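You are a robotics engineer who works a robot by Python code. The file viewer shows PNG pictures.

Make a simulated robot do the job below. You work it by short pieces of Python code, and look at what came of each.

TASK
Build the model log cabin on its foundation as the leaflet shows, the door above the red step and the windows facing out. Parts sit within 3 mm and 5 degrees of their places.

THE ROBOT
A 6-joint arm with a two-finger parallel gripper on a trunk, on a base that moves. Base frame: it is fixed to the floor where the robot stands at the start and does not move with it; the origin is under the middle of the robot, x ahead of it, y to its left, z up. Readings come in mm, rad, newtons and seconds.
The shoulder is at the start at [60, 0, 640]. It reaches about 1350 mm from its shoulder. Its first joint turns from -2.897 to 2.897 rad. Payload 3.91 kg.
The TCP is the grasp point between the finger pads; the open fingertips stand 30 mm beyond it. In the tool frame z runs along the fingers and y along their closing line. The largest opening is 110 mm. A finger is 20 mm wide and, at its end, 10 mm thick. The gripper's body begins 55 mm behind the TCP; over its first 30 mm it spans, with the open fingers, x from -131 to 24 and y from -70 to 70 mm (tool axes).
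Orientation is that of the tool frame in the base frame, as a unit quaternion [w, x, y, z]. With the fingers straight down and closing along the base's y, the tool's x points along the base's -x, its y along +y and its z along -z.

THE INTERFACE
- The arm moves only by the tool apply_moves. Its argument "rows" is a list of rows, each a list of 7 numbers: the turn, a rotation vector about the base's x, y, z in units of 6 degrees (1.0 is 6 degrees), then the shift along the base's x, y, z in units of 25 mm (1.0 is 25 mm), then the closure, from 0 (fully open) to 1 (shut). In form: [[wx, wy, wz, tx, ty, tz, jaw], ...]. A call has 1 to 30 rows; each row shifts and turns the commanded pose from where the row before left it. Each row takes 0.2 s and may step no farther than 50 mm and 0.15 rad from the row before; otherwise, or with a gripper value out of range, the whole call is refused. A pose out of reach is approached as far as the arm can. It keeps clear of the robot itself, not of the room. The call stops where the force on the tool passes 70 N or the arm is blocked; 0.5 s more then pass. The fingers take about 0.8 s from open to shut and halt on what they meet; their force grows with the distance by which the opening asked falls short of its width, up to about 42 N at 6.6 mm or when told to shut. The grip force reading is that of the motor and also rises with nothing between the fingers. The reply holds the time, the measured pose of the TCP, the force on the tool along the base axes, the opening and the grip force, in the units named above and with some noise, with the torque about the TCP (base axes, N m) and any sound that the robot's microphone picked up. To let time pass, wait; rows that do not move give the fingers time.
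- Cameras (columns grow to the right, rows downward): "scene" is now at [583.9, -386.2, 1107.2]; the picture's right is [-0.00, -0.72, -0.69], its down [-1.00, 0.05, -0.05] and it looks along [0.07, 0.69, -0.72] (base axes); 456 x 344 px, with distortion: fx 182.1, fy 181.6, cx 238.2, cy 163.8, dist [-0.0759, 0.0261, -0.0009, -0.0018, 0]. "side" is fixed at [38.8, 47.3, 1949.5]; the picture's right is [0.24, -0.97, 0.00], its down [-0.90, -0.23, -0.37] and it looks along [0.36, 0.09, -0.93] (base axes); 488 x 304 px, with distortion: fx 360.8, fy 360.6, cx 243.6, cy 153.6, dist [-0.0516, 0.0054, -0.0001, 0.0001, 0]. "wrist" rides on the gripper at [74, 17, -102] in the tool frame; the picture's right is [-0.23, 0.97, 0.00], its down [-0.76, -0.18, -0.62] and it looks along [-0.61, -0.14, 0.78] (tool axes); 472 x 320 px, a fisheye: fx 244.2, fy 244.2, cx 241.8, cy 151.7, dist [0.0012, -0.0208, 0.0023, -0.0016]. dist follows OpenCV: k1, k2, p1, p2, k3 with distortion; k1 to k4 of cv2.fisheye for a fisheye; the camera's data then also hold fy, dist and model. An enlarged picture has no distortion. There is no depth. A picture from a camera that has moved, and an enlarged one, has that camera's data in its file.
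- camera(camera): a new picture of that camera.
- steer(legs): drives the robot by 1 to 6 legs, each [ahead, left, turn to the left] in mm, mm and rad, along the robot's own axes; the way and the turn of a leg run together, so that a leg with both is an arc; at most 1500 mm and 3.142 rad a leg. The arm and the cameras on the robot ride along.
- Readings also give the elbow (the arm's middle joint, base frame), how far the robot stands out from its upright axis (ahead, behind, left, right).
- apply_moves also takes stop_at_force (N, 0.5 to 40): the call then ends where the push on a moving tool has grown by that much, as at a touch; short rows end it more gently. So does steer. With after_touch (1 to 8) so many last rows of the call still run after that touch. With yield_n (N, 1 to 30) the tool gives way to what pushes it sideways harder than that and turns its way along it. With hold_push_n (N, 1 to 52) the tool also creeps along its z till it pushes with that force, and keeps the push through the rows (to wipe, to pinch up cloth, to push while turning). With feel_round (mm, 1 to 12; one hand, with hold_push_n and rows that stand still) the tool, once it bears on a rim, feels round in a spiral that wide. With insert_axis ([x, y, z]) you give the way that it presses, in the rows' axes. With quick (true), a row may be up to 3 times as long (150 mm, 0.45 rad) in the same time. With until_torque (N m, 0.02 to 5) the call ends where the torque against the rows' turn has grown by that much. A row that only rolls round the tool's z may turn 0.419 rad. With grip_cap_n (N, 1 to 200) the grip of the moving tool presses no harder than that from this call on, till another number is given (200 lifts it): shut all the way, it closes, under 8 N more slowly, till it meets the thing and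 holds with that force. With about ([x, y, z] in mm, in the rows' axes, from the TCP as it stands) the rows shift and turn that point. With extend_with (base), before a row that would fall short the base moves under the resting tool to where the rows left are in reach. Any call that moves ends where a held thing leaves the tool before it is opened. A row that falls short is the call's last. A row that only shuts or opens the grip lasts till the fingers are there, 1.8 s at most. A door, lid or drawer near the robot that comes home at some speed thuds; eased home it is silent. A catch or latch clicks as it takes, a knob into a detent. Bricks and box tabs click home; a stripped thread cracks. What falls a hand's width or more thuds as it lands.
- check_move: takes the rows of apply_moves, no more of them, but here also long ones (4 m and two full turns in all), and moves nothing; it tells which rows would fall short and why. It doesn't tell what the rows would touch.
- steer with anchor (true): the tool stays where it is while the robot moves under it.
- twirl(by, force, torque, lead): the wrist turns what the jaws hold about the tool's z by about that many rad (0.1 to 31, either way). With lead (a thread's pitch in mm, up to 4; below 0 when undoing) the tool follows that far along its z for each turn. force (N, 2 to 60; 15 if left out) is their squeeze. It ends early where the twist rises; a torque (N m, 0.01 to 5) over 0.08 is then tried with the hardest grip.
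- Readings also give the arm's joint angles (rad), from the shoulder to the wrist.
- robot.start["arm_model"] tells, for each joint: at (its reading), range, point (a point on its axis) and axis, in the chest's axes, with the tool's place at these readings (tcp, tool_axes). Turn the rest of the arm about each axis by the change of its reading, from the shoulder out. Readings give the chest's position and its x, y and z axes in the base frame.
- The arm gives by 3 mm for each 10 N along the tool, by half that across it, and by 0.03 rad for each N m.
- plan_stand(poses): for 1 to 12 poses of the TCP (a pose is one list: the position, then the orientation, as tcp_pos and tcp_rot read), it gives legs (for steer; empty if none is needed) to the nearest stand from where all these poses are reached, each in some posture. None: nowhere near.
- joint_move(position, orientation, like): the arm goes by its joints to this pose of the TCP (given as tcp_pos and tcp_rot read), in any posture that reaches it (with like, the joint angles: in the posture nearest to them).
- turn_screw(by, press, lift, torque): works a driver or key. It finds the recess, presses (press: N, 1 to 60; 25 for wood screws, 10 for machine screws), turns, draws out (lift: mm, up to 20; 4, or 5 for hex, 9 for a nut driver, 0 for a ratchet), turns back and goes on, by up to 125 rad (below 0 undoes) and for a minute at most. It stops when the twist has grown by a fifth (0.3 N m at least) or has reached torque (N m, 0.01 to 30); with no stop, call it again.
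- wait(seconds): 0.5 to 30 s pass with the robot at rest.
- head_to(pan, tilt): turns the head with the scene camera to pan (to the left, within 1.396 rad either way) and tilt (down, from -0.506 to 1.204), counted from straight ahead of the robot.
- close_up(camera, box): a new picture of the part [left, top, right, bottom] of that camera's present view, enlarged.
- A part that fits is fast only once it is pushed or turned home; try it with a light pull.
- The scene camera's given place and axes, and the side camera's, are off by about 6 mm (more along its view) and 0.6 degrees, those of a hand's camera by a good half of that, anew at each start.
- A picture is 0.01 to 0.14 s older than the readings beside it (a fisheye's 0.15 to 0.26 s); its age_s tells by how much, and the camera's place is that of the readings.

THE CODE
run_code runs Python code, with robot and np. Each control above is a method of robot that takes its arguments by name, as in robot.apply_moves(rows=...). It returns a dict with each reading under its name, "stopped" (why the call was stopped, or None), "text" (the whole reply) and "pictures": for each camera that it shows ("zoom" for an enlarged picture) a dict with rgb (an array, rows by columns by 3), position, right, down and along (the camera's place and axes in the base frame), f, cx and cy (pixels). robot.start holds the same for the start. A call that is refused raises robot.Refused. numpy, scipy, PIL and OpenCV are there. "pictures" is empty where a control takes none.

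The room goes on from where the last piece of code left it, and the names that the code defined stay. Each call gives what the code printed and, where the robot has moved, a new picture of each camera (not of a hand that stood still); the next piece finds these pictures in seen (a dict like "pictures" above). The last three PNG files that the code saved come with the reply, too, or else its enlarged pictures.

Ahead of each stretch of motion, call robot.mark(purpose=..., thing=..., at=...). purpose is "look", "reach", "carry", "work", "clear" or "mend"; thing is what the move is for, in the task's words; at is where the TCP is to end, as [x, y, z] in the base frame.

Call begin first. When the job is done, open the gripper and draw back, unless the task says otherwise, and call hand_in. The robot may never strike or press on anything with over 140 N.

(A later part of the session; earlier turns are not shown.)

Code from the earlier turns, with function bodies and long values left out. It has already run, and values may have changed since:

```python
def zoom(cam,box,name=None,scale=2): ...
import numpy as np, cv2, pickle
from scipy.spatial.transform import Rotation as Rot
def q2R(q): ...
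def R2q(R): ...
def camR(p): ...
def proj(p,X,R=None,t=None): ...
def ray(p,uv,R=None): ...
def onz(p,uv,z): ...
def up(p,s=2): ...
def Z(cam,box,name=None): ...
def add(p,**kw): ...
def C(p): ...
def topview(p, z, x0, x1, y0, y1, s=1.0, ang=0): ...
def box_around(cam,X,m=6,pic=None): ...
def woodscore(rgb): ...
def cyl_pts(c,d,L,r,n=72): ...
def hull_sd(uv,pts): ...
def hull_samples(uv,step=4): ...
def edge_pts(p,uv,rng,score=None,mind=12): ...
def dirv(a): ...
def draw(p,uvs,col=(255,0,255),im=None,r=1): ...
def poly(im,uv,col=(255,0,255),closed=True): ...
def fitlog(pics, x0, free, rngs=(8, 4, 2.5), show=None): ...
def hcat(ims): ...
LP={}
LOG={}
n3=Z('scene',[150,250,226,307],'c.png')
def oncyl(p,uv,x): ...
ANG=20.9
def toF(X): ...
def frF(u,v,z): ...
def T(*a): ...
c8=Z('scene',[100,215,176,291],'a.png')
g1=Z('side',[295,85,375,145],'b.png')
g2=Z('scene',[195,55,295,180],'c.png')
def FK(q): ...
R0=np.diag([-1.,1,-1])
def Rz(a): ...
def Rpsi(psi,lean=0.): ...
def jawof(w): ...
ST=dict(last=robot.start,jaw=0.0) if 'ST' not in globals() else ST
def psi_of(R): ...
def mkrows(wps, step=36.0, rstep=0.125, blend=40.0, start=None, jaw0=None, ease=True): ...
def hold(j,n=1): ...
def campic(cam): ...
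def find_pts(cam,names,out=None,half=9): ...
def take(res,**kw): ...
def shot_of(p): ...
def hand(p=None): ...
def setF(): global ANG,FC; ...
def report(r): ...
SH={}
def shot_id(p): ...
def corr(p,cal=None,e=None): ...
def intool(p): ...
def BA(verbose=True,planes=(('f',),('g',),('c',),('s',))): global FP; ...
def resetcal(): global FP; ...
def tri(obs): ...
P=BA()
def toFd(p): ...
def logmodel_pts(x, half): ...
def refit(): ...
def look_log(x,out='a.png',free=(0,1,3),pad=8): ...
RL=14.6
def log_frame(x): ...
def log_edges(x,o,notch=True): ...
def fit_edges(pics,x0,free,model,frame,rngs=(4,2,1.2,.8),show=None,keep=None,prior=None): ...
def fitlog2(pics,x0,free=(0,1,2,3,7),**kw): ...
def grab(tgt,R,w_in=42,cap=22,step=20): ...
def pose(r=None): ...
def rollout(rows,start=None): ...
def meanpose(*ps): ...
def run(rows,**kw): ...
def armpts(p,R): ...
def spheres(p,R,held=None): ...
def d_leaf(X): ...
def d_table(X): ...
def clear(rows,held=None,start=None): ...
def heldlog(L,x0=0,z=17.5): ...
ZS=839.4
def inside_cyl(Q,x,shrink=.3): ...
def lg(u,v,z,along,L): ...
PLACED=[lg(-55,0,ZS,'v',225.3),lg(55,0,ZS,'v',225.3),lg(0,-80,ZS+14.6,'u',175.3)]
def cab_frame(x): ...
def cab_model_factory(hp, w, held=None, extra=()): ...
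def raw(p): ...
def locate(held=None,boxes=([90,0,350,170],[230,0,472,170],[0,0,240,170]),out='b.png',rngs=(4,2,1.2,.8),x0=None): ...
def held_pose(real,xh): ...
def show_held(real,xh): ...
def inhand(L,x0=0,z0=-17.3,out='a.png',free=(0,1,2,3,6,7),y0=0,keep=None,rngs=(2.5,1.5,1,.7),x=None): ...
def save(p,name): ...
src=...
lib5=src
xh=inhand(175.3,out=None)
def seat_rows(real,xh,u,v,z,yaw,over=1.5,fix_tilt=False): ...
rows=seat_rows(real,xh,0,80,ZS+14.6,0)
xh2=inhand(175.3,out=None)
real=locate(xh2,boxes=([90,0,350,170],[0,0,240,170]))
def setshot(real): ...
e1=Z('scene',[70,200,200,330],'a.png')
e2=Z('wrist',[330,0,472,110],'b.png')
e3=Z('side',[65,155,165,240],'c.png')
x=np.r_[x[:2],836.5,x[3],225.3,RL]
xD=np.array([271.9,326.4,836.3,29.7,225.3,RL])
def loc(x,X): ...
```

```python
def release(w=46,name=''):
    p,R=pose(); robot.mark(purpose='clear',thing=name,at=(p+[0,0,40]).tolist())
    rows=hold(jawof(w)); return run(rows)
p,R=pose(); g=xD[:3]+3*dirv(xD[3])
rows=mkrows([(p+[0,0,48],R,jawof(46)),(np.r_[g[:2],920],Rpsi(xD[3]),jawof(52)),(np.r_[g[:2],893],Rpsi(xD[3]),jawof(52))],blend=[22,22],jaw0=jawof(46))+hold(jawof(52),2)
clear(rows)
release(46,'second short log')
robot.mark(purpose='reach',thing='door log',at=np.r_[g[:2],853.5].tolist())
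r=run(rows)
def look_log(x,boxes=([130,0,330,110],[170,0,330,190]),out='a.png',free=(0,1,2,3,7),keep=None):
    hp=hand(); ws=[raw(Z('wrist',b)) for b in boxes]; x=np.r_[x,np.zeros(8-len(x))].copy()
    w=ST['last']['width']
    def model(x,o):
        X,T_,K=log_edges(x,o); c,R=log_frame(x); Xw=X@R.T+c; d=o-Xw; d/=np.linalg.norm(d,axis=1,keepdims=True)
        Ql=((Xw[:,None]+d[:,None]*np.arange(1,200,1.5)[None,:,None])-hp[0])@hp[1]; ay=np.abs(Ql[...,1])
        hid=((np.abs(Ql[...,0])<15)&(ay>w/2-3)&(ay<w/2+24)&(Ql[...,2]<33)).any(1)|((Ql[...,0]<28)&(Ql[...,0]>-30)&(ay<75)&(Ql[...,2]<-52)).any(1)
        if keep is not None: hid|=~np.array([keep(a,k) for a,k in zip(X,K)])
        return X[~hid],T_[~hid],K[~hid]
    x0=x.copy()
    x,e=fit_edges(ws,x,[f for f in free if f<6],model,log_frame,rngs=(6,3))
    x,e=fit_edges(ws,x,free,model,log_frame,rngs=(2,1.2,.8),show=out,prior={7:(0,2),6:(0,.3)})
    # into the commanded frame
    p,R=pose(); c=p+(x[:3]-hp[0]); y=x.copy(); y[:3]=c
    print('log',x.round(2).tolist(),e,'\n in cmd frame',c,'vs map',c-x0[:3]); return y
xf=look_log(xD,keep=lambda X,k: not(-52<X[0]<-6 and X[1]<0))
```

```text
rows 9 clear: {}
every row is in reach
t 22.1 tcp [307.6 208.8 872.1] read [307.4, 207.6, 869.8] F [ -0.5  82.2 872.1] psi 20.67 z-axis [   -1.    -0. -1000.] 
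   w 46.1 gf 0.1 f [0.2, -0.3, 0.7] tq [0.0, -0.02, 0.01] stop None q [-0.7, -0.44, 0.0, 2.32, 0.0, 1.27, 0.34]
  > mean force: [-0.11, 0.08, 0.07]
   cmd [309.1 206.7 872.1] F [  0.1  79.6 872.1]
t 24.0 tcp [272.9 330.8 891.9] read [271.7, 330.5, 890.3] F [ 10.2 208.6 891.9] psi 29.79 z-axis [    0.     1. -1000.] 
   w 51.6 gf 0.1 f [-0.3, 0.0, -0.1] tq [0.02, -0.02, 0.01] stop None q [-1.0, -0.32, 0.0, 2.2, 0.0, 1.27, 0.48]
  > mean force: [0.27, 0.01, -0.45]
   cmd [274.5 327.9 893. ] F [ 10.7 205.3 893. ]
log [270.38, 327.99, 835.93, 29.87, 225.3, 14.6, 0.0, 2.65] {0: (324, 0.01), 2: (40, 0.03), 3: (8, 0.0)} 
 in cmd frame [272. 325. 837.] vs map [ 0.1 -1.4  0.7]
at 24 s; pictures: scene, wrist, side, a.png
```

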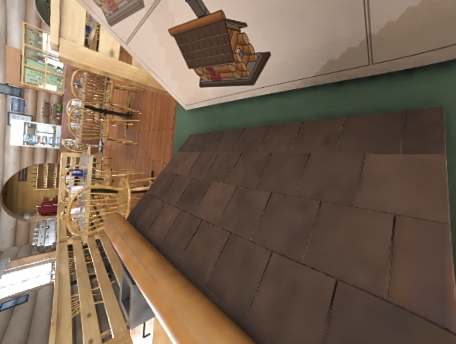

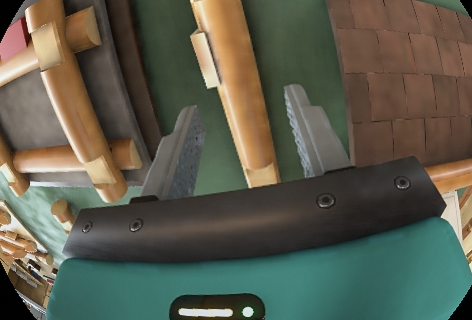

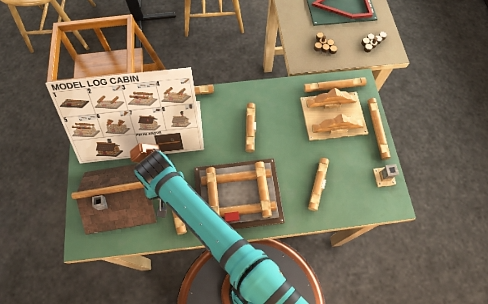

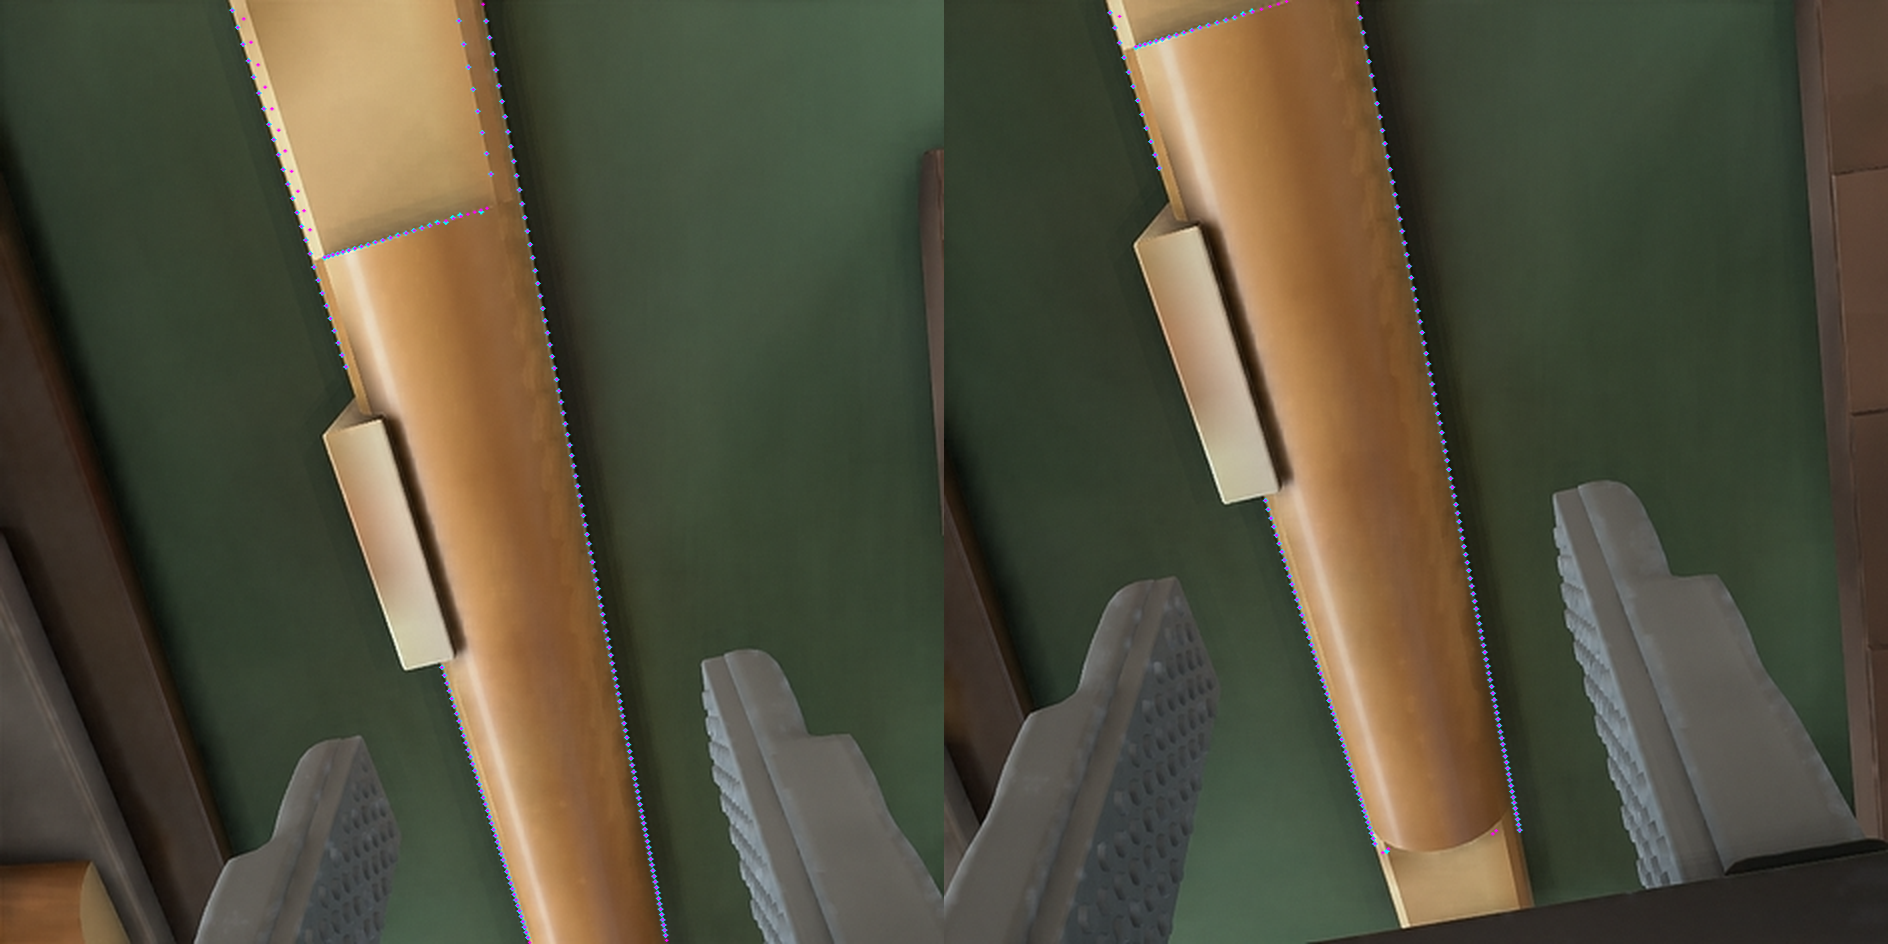

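```python
lib5=lib5.replace("sg*12.05,8.0","sg*11.75,8.0"); exec(lib5)
tgt=xf[:3]+3*dirv(xf[3])+[0,0,17.3]
r=grab(tgt,Rpsi(xf[3]))
kD1=lambda X,k: not(-52<X[0]<-6 and X[1]<0 and k==0)
def inhand(L,x0=0,z0=-17.3,out='a.png',free=(0,1,2,3,6,7),y0=0,keep=None,rngs=(2.5,1.5,1,.7),x=None):
    ws=[intool(Z('wrist',[130,0,330,60] if L<200 else [100,0,360,10])),intool(Z('wrist',[170,0,330,190]))]
    def kp(p,Xl,u,k):
        s=Xl[0]+x0
        return s<45 and not (k==0 and s>-22) and (keep is None or keep(Xl,k))
    x,e=fitlog2(ws,[x0,y0,z0,0,L,RL] if x is None else x,free=free,show=out,keep=kp,prior={6:(0,1.),7:(0,2)},rngs=rngs); print('in hand',x.round(2).tolist(),e); return x
xh=inhand(225.3,x0=-3,keep=kD1)
```

```text
t 26.9 tcp [272.9 328.  853.3] read [273.5, 328.6, 851.3] F [  9.3 205.9 853.3] psi 29.90 z-axis [   -0.    -2. -1000.] 
   w 28.3 gf 19.8 f [-0.6, -0.6, 0.4] tq [0.0, -0.04, -0.01] stop None q [-1.0, -0.3, 0.0, 2.26, 0.0, 1.19, 0.48]
  > mean force: [0.12, 0.12, 0.03]
   cmd [274.6 326.5 854.3] F [ 10.3 204.  854.3]
in hand [-3.44, 0.14, -18.2, 0.09, 225.3, 14.6, 0.22, 0.38] {0: (137, 0.01), 2: (68, 0.02), 3: (26, 0.22)}
at 27 s; pictures: scene, wrist, side, a.png
```

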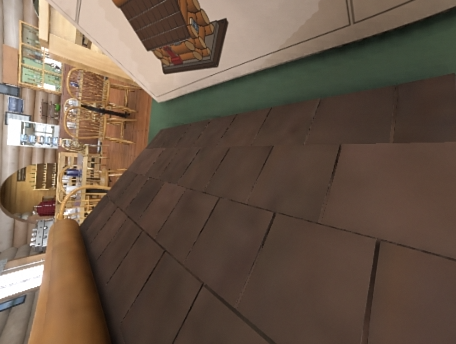

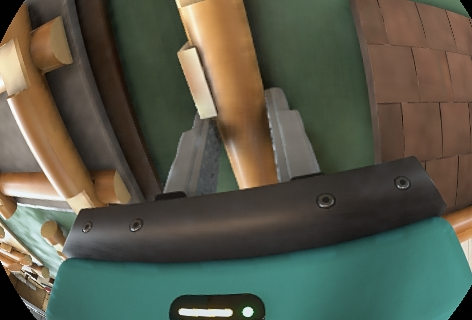

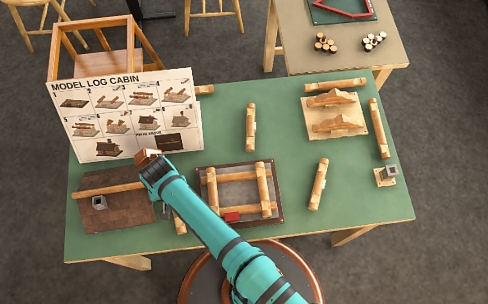

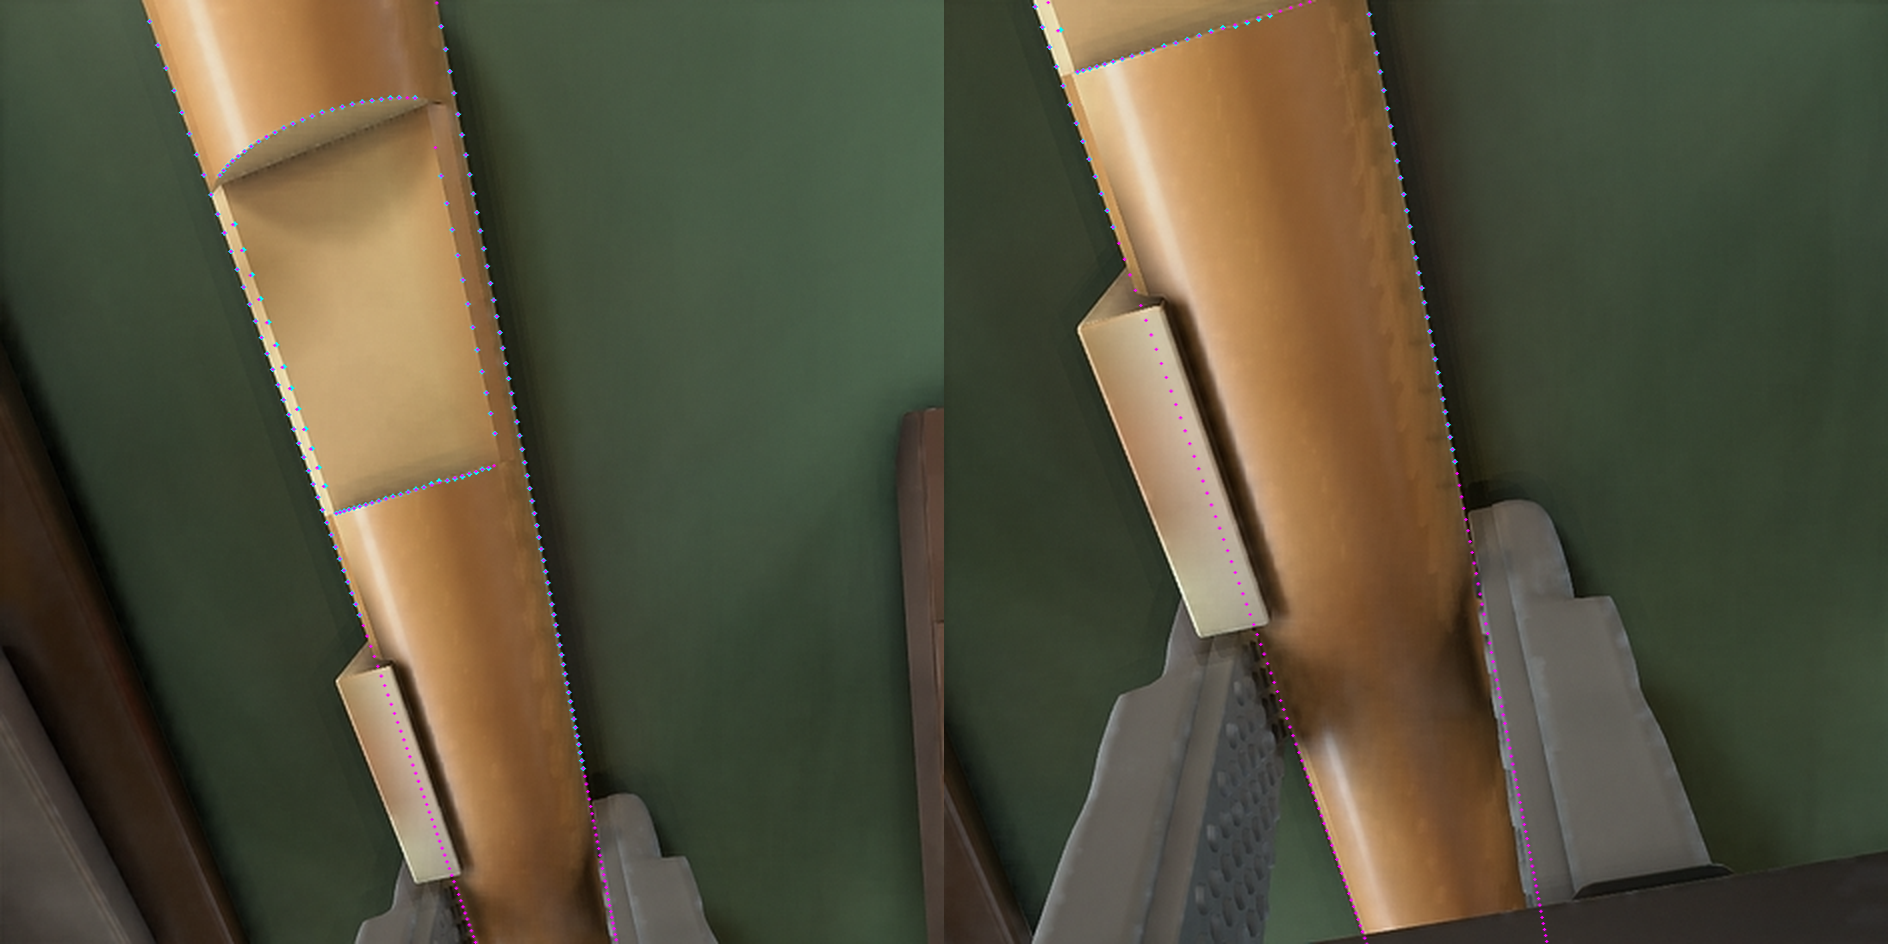

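```python
def hand_for(xh,u,v,z,psiF):
    R=Rpsi(ANG+psiF); c=frF(u,v,z); return c-R@R0.T@np.r_[xh[0],xh[1],xh[2]],R
p,R=pose(); g,Rg=hand_for(xh,-55,0,ZS+29.3,-90)
rows=mkrows([(p+[0,0,72],R,1.0),(g+[0,0,44],Rg,1.0),(g+[0,0,22],Rg,1.0)],blend=[28,18],rstep=.14)+hold(1.0,2)
clear(rows,heldlog(225,-3))
robot.mark(purpose='carry',thing='door log',at=g.tolist())
r=run(rows)
xh=inhand(225.3,x0=-3,keep=kD1,x=xh,out=None)
real=locate(xh,boxes=([90,0,350,170],[230,0,472,170])); show_held(real,xh)
```

```text
rows 18 clear: {}
every row is in reach
t 30.8 tcp [285.8 109.6 909.2] read [284.7, 110.9, 908.2] F [-56.   -2.9 909.2] psi -69.33 z-axis [    1.    -2. -1000.] 
   w 28.3 gf 20.1 f [0.0, 0.2, -0.1] tq [0.02, 0.03, 0.0] stop None q [-0.46, -0.6, 0.0, 2.33, 0.0, 1.41, 1.67]
  > mean force: [0.19, 0.33, -0.95]
   cmd [286.8 109.4 908.9] F [-55.1  -3.4 908.9]
in hand [-3.5, 0.11, -18.4, 0.08, 225.3, 14.6, 0.15, 0.37] {0: (134, 0.02), 2: (65, 0.02), 3: (25, 0.04)}
cabin [0.18, 0.62, -0.66, 0.25, -0.19, 0.19] {0: (338, 0.09), 1: (113, 0.23), 2: (67, 0.19), 4: (5, 0.42)}
hand in F [-56.26, -3.02, 910.0] psi -90.32 z [   -3.    -6. -1000.]  cmd in F [-55.14, -3.44, 908.9] psi -90.00 [    0.     0. -1000.]
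held log in F [-56.19, 0.38, 891.58] yaw,pitch,roll [-90.24, -0.46, 0.2]
at 31 s; pictures: scene, wrist, side, b.png
```

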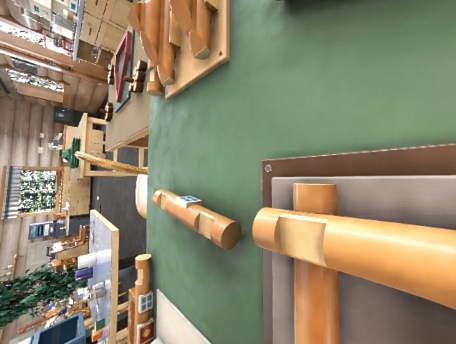

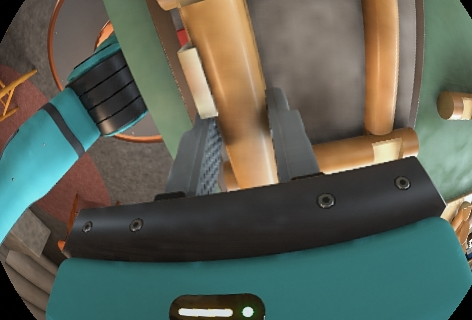

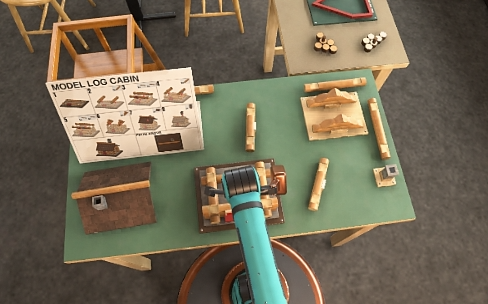

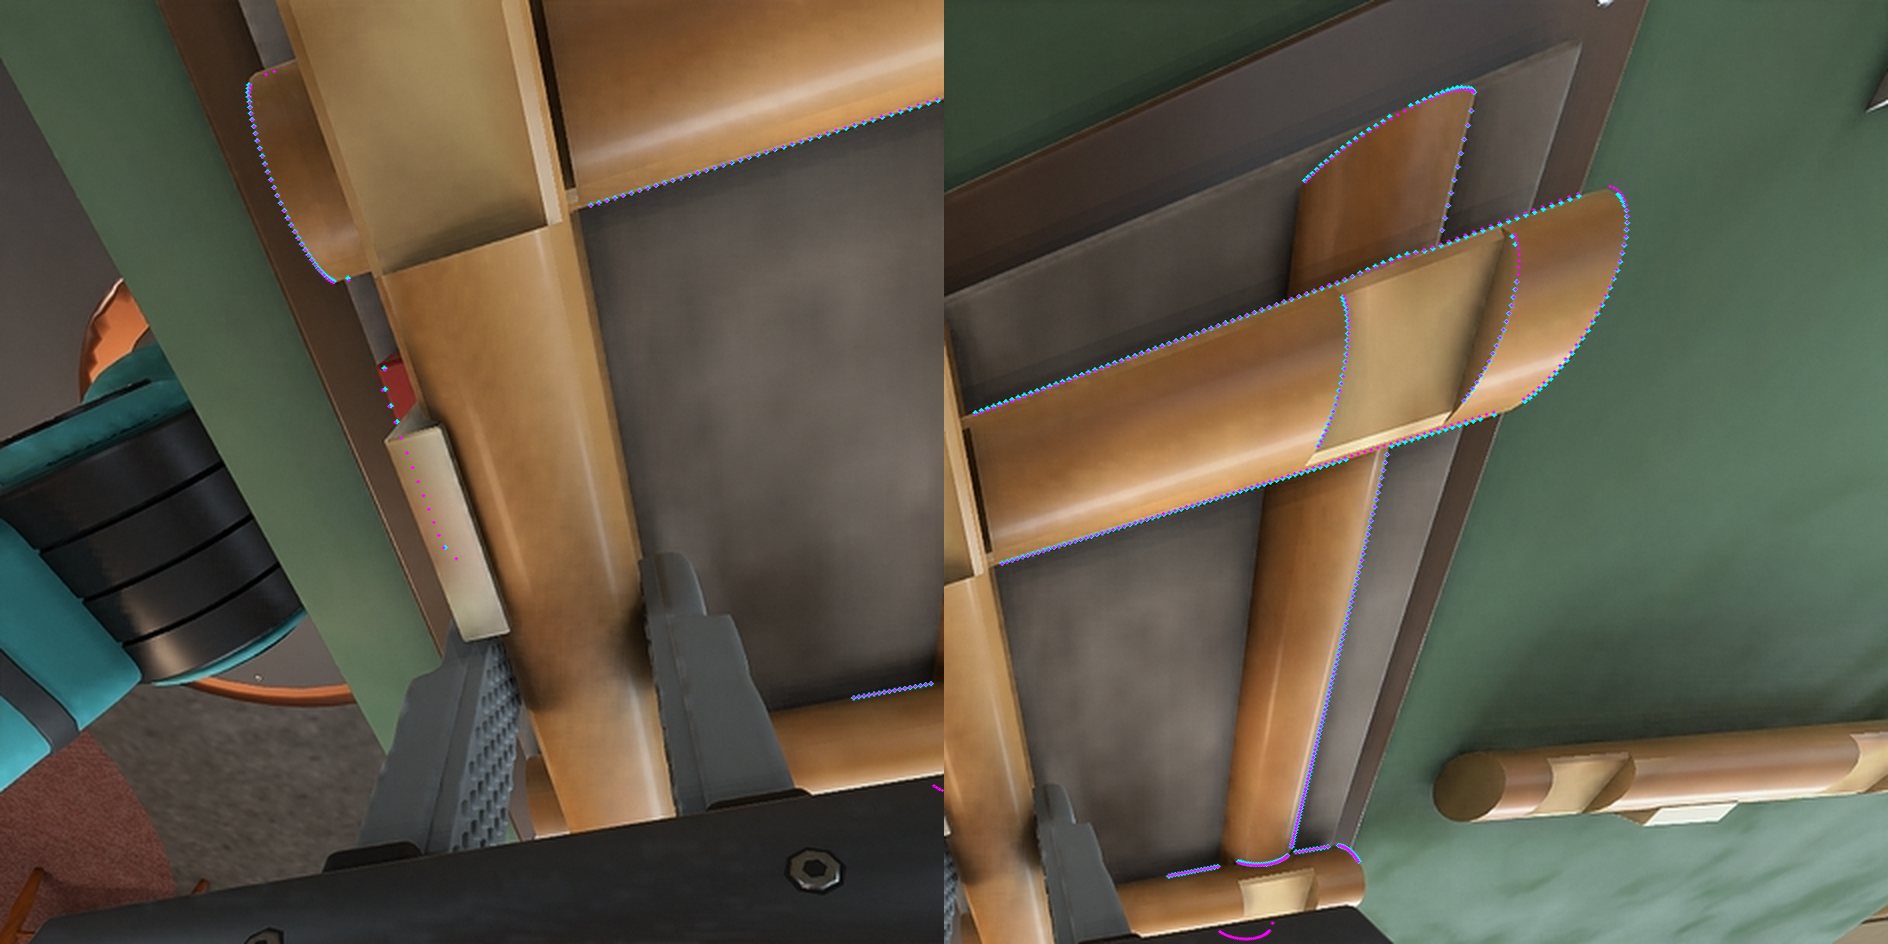

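```python
rows=seat_rows(real,xh,-55.1,0,ZS+29.3,-90)
r=run(rows+hold(1.0,2),stop_at_force=6)
xh2=inhand(225.3,x0=-3,keep=kD1,x=xh,out=None); real=locate(xh2,boxes=([90,0,350,170],[230,0,472,170])); show_held(real,xh2)
```

```text
correction [1.17, 0.03, -22.88] 0.24
t 32.6 tcp [287.1 110.6 887.4] read [285.8, 111.5, 885.7] F [-54.4  -2.4 887.4] psi -69.15 z-axis [   -2.    -2. -1000.] 
   w 28.3 gf 19.6 f [-0.1, -0.1, -0.7] tq [-0.03, 0.01, -0.01] stop stopped in row 7: the force on the tool changed by as much as was asked; the commanded pose now lies on the row's line, as far along as the tool got q [-0.46, -0.59, 0.0, 2.37, 0.0, 1.37, 1.66]
  > mean force: [-0.62, 1.09, 4.19]
  > stopped in row 7: the force on the tool changed by as much as was asked; the commanded pose now lies on the row's line, as far along as the tool got
   cmd [286.5 111.  886.6] F [-54.9  -1.8 886.6]
in hand [-3.49, 0.14, -18.25, 0.1, 225.3, 14.6, 0.12, 0.5] {0: (137, 0.01), 2: (66, 0.02), 3: (27, 0.21)}
cabin [-1.31, 1.16, -0.05, 0.05, -0.3, -0.19] {0: (300, 0.07), 1: (70, 0.07), 2: (44, 0.03), 4: (5, 0.04)}
hand in F [-53.49, -4.02, 887.75] psi -89.94 z [   -8.     2. -1000.]  cmd in F [-54.91, -1.76, 886.56] psi -89.88 [   -2.     0. -1000.]
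held log in F [-53.5, -0.49, 869.51] yaw,pitch,roll [-89.85, 0.01, 0.05]
at 33 s; pictures: scene, wrist, side, b.png
```

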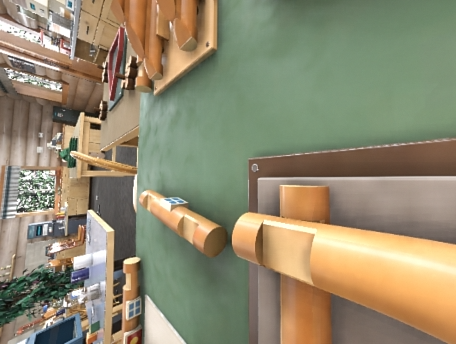

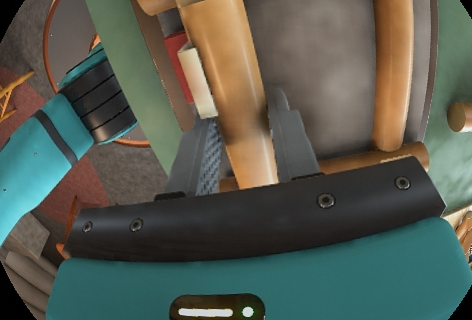

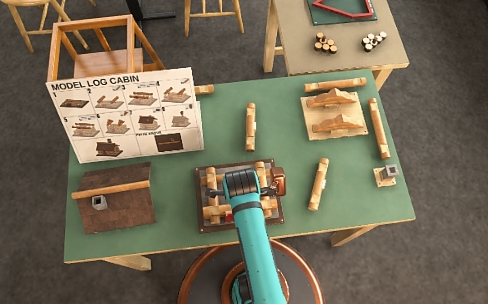

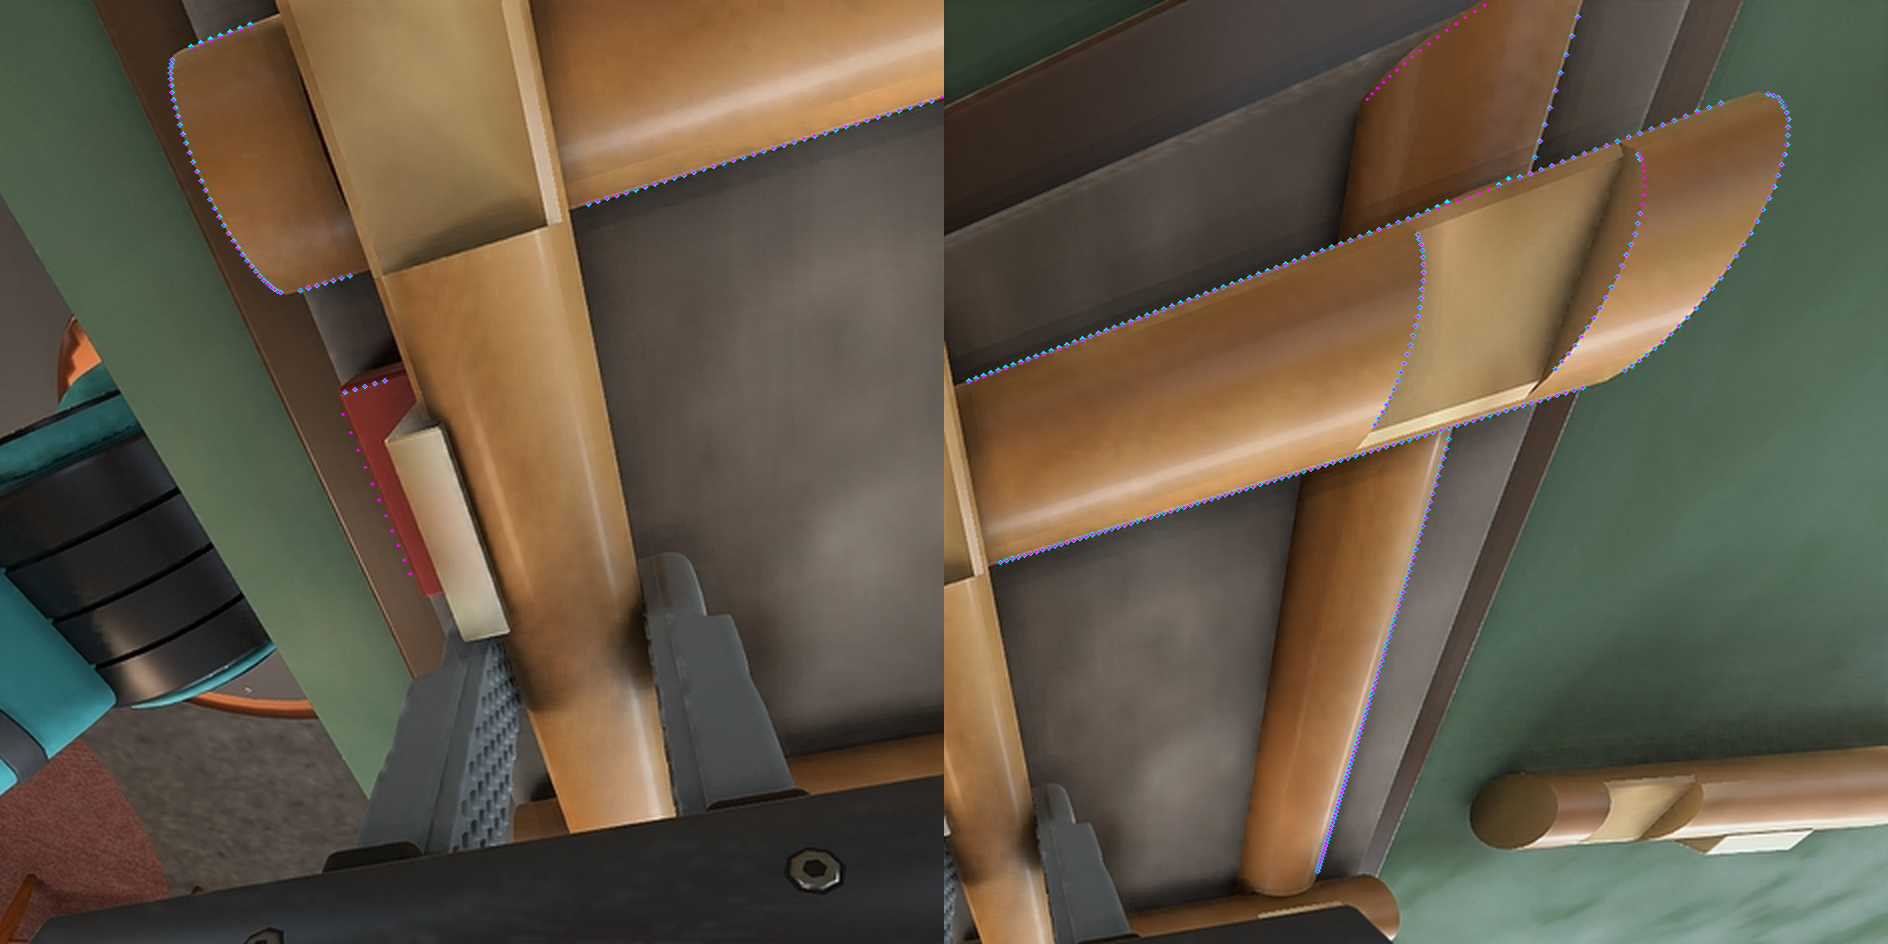

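```python
for n,a,b in [('G1 apex near',(573,379),(312,505)),('G1 apex far',(553,296),(294,426)),('G2 apex near',(503,108),(247,255)),('G2 apex far',(486,33),(233,190)),
              ('G1 R tip near',(777,432),(636,399)),('G1 R tip far',(757,353),(608,320)),('G2 R tip near',(707,177),(540,151)),
              ('clip1 top R',(615,449),(497,490)),('clip1 top L',(444,466),(384,568))]:
    print(n,*T(g1,a,g2,b))
print('chimney',[toF(P[k]) for k in ('tFL','tNR')])
h1=Z('scene',[135,0,235,100],'a.png'); h2=Z('scene',[105,245,175,344],'b.png'); h3=Z('scene',[220,140,456,330],'c.png')
```

```text
G1 apex near [ 635.9 -149.9  905.7] [ 179.5 -369.6  905.7] [0.9 0.9]
G1 apex far [ 664.  -139.7  905.3] [ 209.4 -370.   905.3] [0.4 0.4]
G2 apex near [ 729.7 -114.   905.8] [ 279.9 -369.2  905.8] [0.5 0.5]
G2 apex far [ 757.2 -104.4  905.3] [ 309.  -370.   905.3] [0.3 0.3]
G1 R tip near [ 666.9 -231.   843.9] [ 179.8 -456.4  843.9] [0.3 0.3]
G1 R tip far [ 695.  -221.   843.5] [ 209.6 -457.   843.5] [0.1 0.1]
G2 R tip near [ 759.9 -196.   844. ] [ 279.1 -456.6  844. ] [0.6 0.6]
clip1 top R [ 645.4 -178.   847.5] [ 178.4 -399.2  847.5] [0.1 0.1]
clip1 top L [ 623.7 -123.1  849. ] [ 177.6 -340.2  849. ] [0.8 0.8]
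chimney [array([   8.9, -480.4,  894.5]), array([  -9.2, -498.1,  894.2])]
at 33 s; pictures: a.png, b.png, c.png
```

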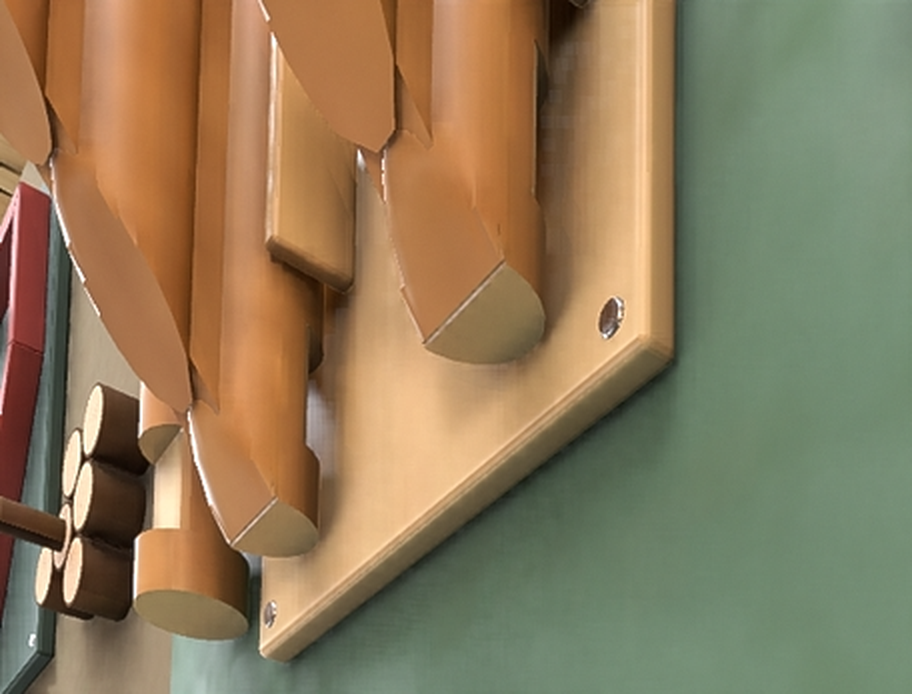

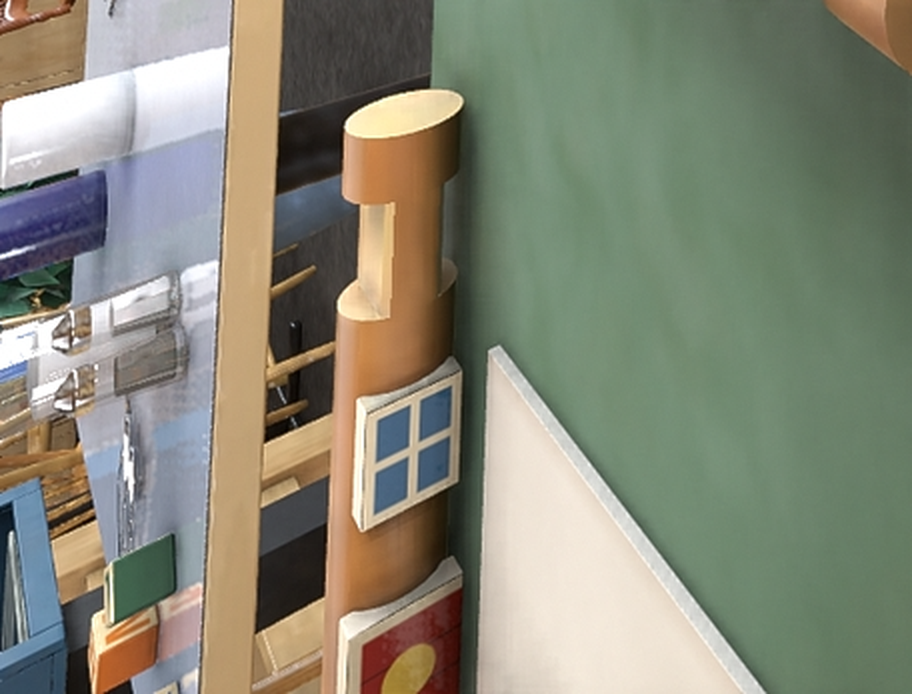

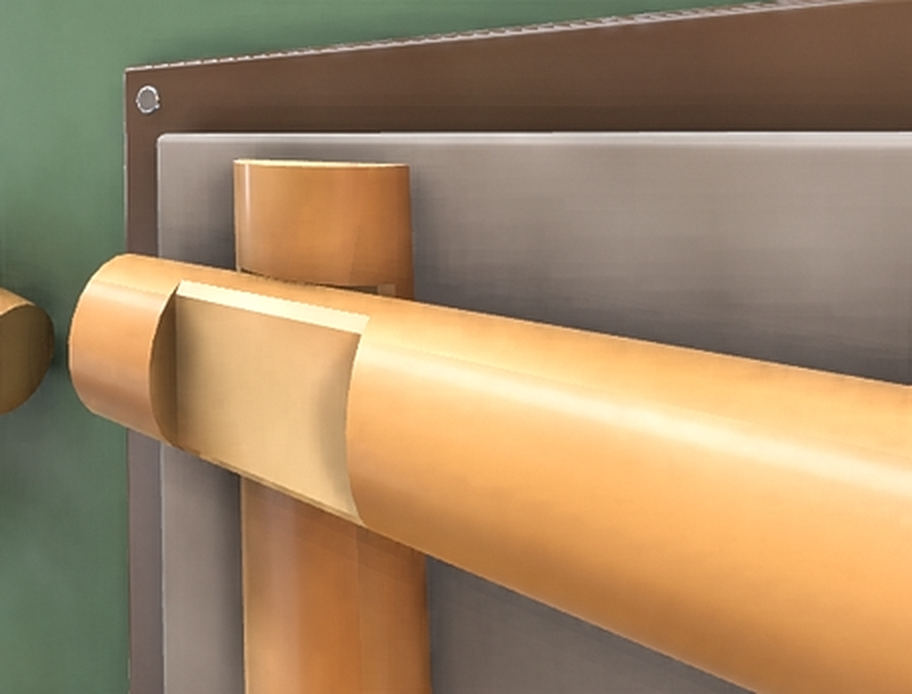

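```python
PLACED.append(lg(-55,0,ZS+29.5,'v',225.3))
ST['cmd']=(frF(-54.6,-3.4,887.2),ST['cmd'][1])
p,R=pose(); x=LOG['L1']; xL=np.r_[x[:2],836.3,x[3],225.3,RL]; g=xL[:3]
rows=mkrows([(p+[0,0,52],R,jawof(46)),(frF(120,-470,945),Rpsi(xL[3]-6),jawof(52)),(np.r_[g[:2],935],Rpsi(xL[3]),jawof(52)),(np.r_[g[:2],893],Rpsi(xL[3]),jawof(52))],blend=[25,60,25],jaw0=jawof(46),step=42)+hold(jawof(52),2)
clear(rows)
release(46,'door log')
robot.mark(purpose='reach',thing='first plain long log',at=np.r_[g[:2],853.5].tolist())
r=run(rows)
xf=look_log(xL,boxes=([100,0,360,60],[170,0,330,190]))
cab=Z('side',[190,155,290,235],'b.png')
```

```text
rows 19 clear: {}
every row is in reach
t 33.6 tcp [287.9 109.9 886.7] read [286.3, 111.6, 886.4] F [-54.   -3.3 886.7] psi -69.24 z-axis [   -1.    -2. -1000.] 
   w 45.6 gf 0.0 f [0.2, -0.3, -0.9] tq [-0.01, 0.01, 0.0] stop None q [-0.46, -0.59, 0.0, 2.37, 0.0, 1.37, 1.66]
  > mean force: [-0.19, 0.04, -0.11]
   cmd [287.3 109.6 887.2] F [-54.6  -3.4 887.2]
t 38.2 tcp [ 682.4 -283.4  890.6] read [680.2, -282.9, 890.5] F [ 175.7 -510.9  890.6] psi 18.32 z-axis [   -2.     1. -1000.] 
   w 51.7 gf 0.0 f [0.3, 1.0, 0.4] tq [0.01, 0.01, 0.06] stop None q [0.43, 0.17, 0.0, 1.71, -0.0, 1.27, -0.75]
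  > mean force: [0.07, 0.04, 0.08]
   cmd [ 679.7 -285.5  893. ] F [ 172.4 -511.9  893. ]
log [680.33, -282.94, 835.6, 18.6, 225.3, 14.6, 0.0, 0.26] {0: (425, 0.03), 1: (2, 0.02), 2: (71, 0.05), 3: (28, 0.24)} 
 in cmd frame [ 677.6 -285.   838. ] vs map [-2.1  0.5  1.7]
at 38 s; pictures: scene, wrist, side, a.png, b.png
```

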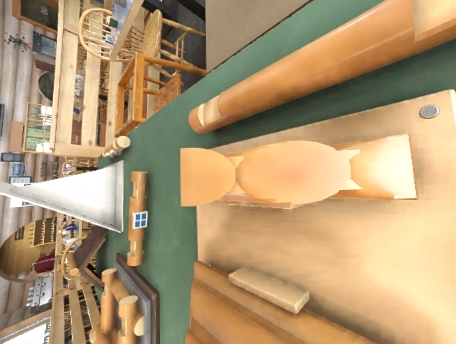

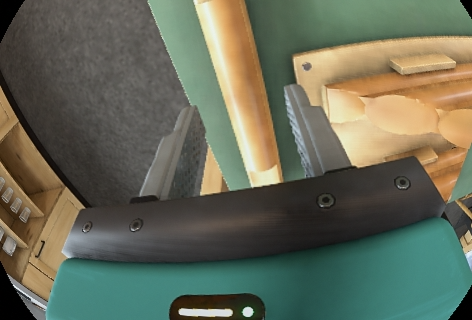

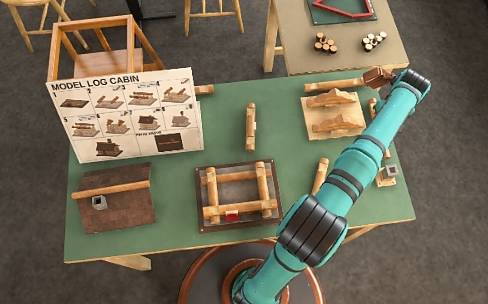

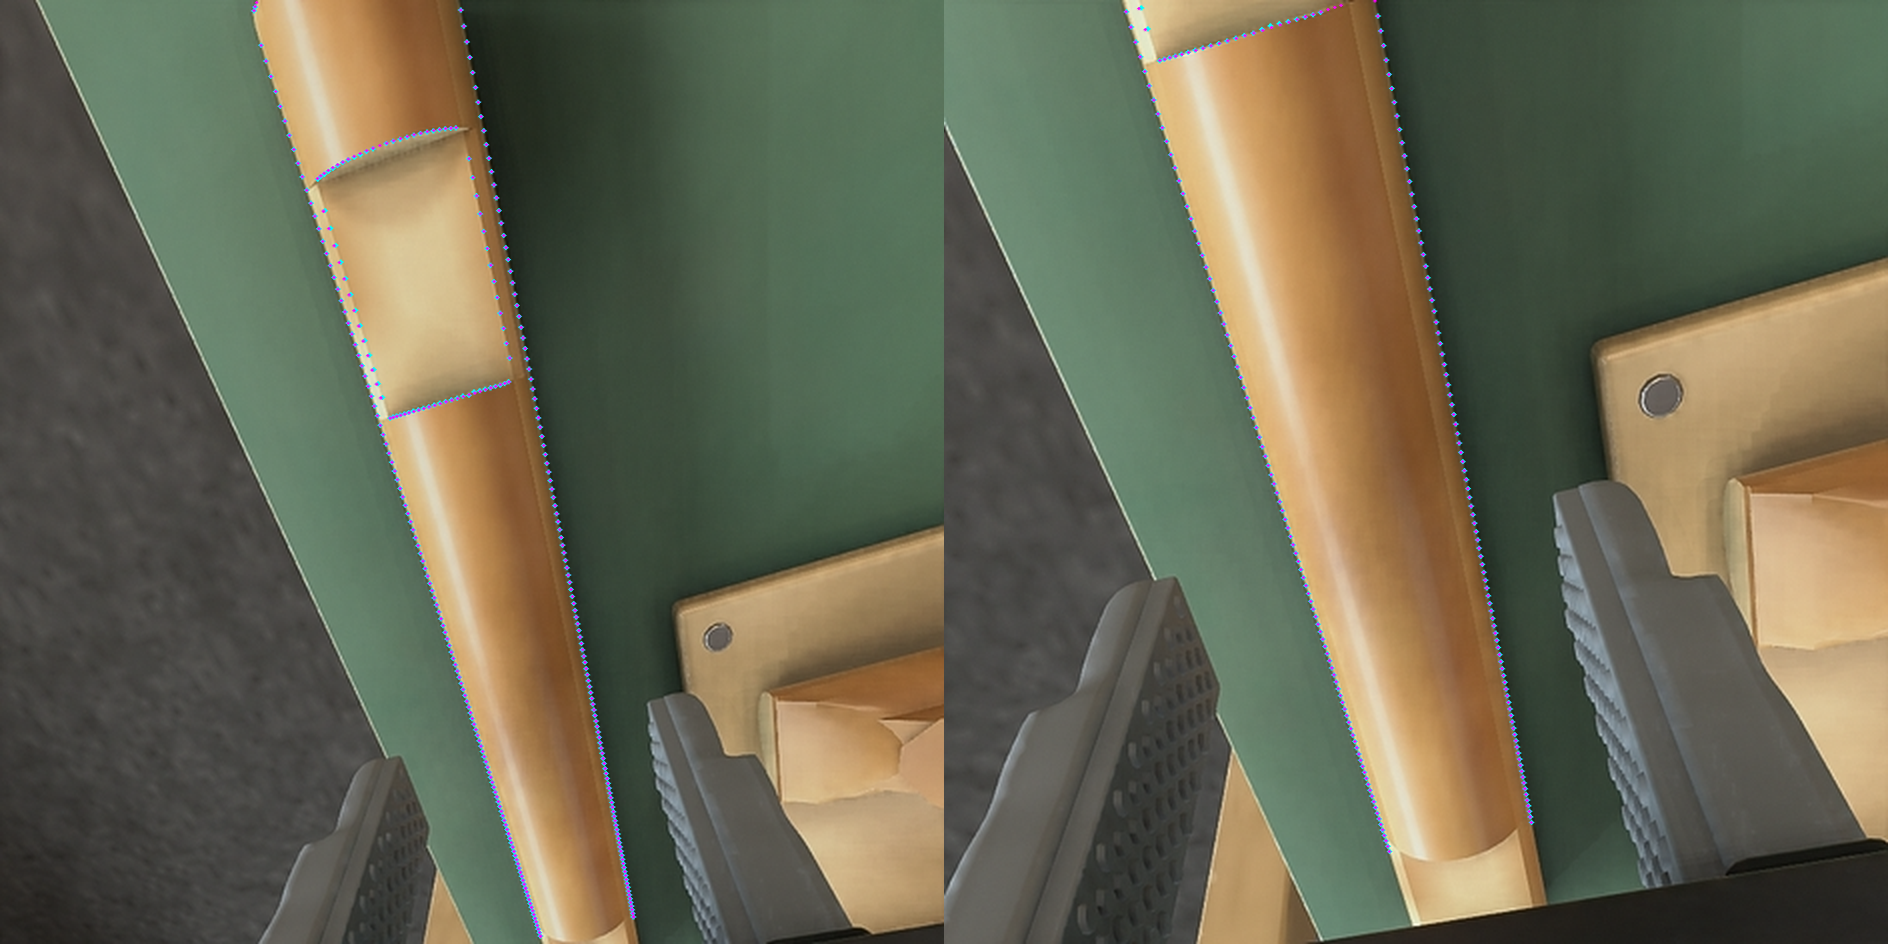

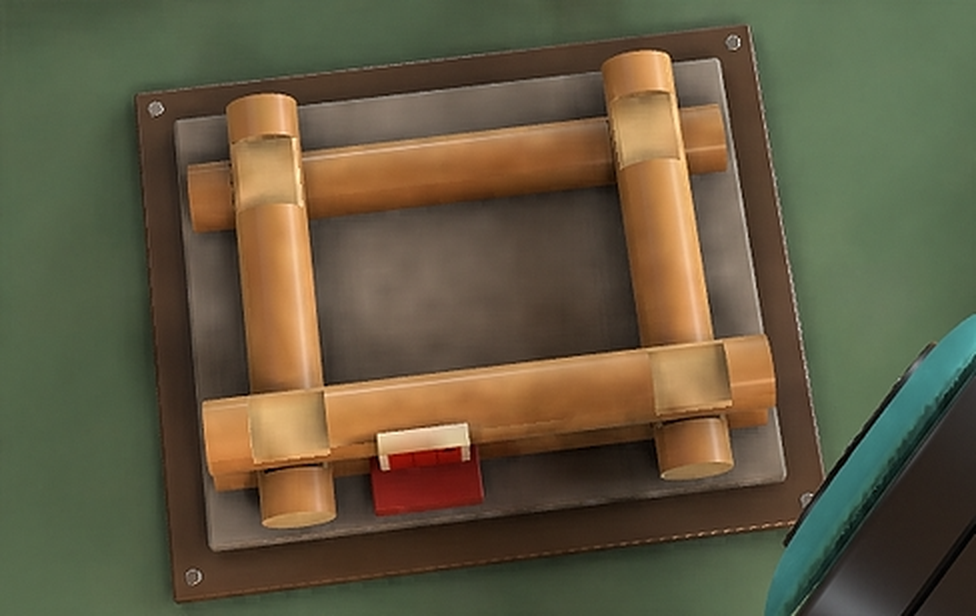

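```python
tgt=xf[:3]+[0,0,17.3]
r=grab(tgt,Rpsi(xf[3]))
xh=inhand(225.3)
def survey(pics,idx,free=(0,1,3),out=None,upd=False):
    for i in idx:
        l=PLACED[i]; x0=np.r_[frF(*l[:3]),l[3]+ANG,l[4:]]
        def model(x,o):
            X,T_,K=log_edges(x,o); c,R=log_frame(x); Xw=X@R.T+c; XF=np.array([toF(a) for a in Xw]); oF=toF(o)
            d=oF-XF; d/=np.linalg.norm(d,axis=1,keepdims=True); Q=XF[:,None]+d[:,None]*np.arange(1,150,1.)[None,:,None]
            hid=K==3
            for j,m in enumerate(PLACED):
                if j!=i: hid|=inside_cyl(Q,m,-.8).any(1)
            return X[~hid],T_[~hid],K[~hid]
        x,e=fit_edges(pics,x0,free,model,log_frame,rngs=(2.5,1.8,1.2),show=out)
        f=toF(x[:3]); print(i,'at',f.round(2).tolist(),'off',(f-l[:3]).round(2).tolist(),'yaw %.2f'%(x[3]-ANG-l[3]),'pitch %.2f'%x[6],e)
survey([cab],range(len(PLACED)))
```

```text
t 40.7 tcp [ 678.3 -284.   854.2] read [677.2, -283.3, 854.4] F [ 171.6 -510.   854.2] psi 18.22 z-axis [    6.    -1. -1000.] 
   w 28.5 gf 20.8 f [-0.4, -0.1, 0.9] tq [0.06, -0.09, 0.0] stop None q [0.43, 0.17, 0.0, 1.77, 0.0, 1.2, -0.75]
  > mean force: [-0.5, -0.25, 0.35]
   cmd [ 677.6 -285.   855.3] F [ 170.6 -510.7  855.3]
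in hand [2.0, 0.16, -19.66, 0.04, 225.3, 14.6, -0.13, 0.54] {0: (186, 0.01), 1: (1, 0.13), 2: (73, 0.02), 3: (31, 0.22)}
0 at [-54.54, 0.34, 839.4] off [0.46, 0.34, 0.0] yaw -0.05 pitch 0.00 {0: (104, 0.11), 1: (18, 0.23)}
1 at [55.27, 0.03, 839.4] off [0.27, 0.03, 0.0] yaw -0.04 pitch 0.00 {0: (214, 0.16), 1: (76, 0.27), 2: (5, 0.78)}
2 at [-0.19, -80.01, 854.0] off [-0.19, -0.01, 0.0] yaw 0.09 pitch 0.00 {0: (171, 0.2), 1: (115, 0.13), 2: (67, 0.06)}
3 at [-0.12, 79.83, 854.1] off [-0.12, -0.17, 0.0] yaw -0.16 pitch 0.00 {0: (178, 0.17), 1: (112, 0.15), 2: (59, 0.11)}
4 at [-54.23, -0.61, 868.9] off [0.77, -0.61, 0.0] yaw -0.07 pitch 0.00 {0: (264, 0.13), 1: (78, 0.35), 2: (96, 0.14)}
at 41 s; pictures: scene, wrist, side, a.png
```

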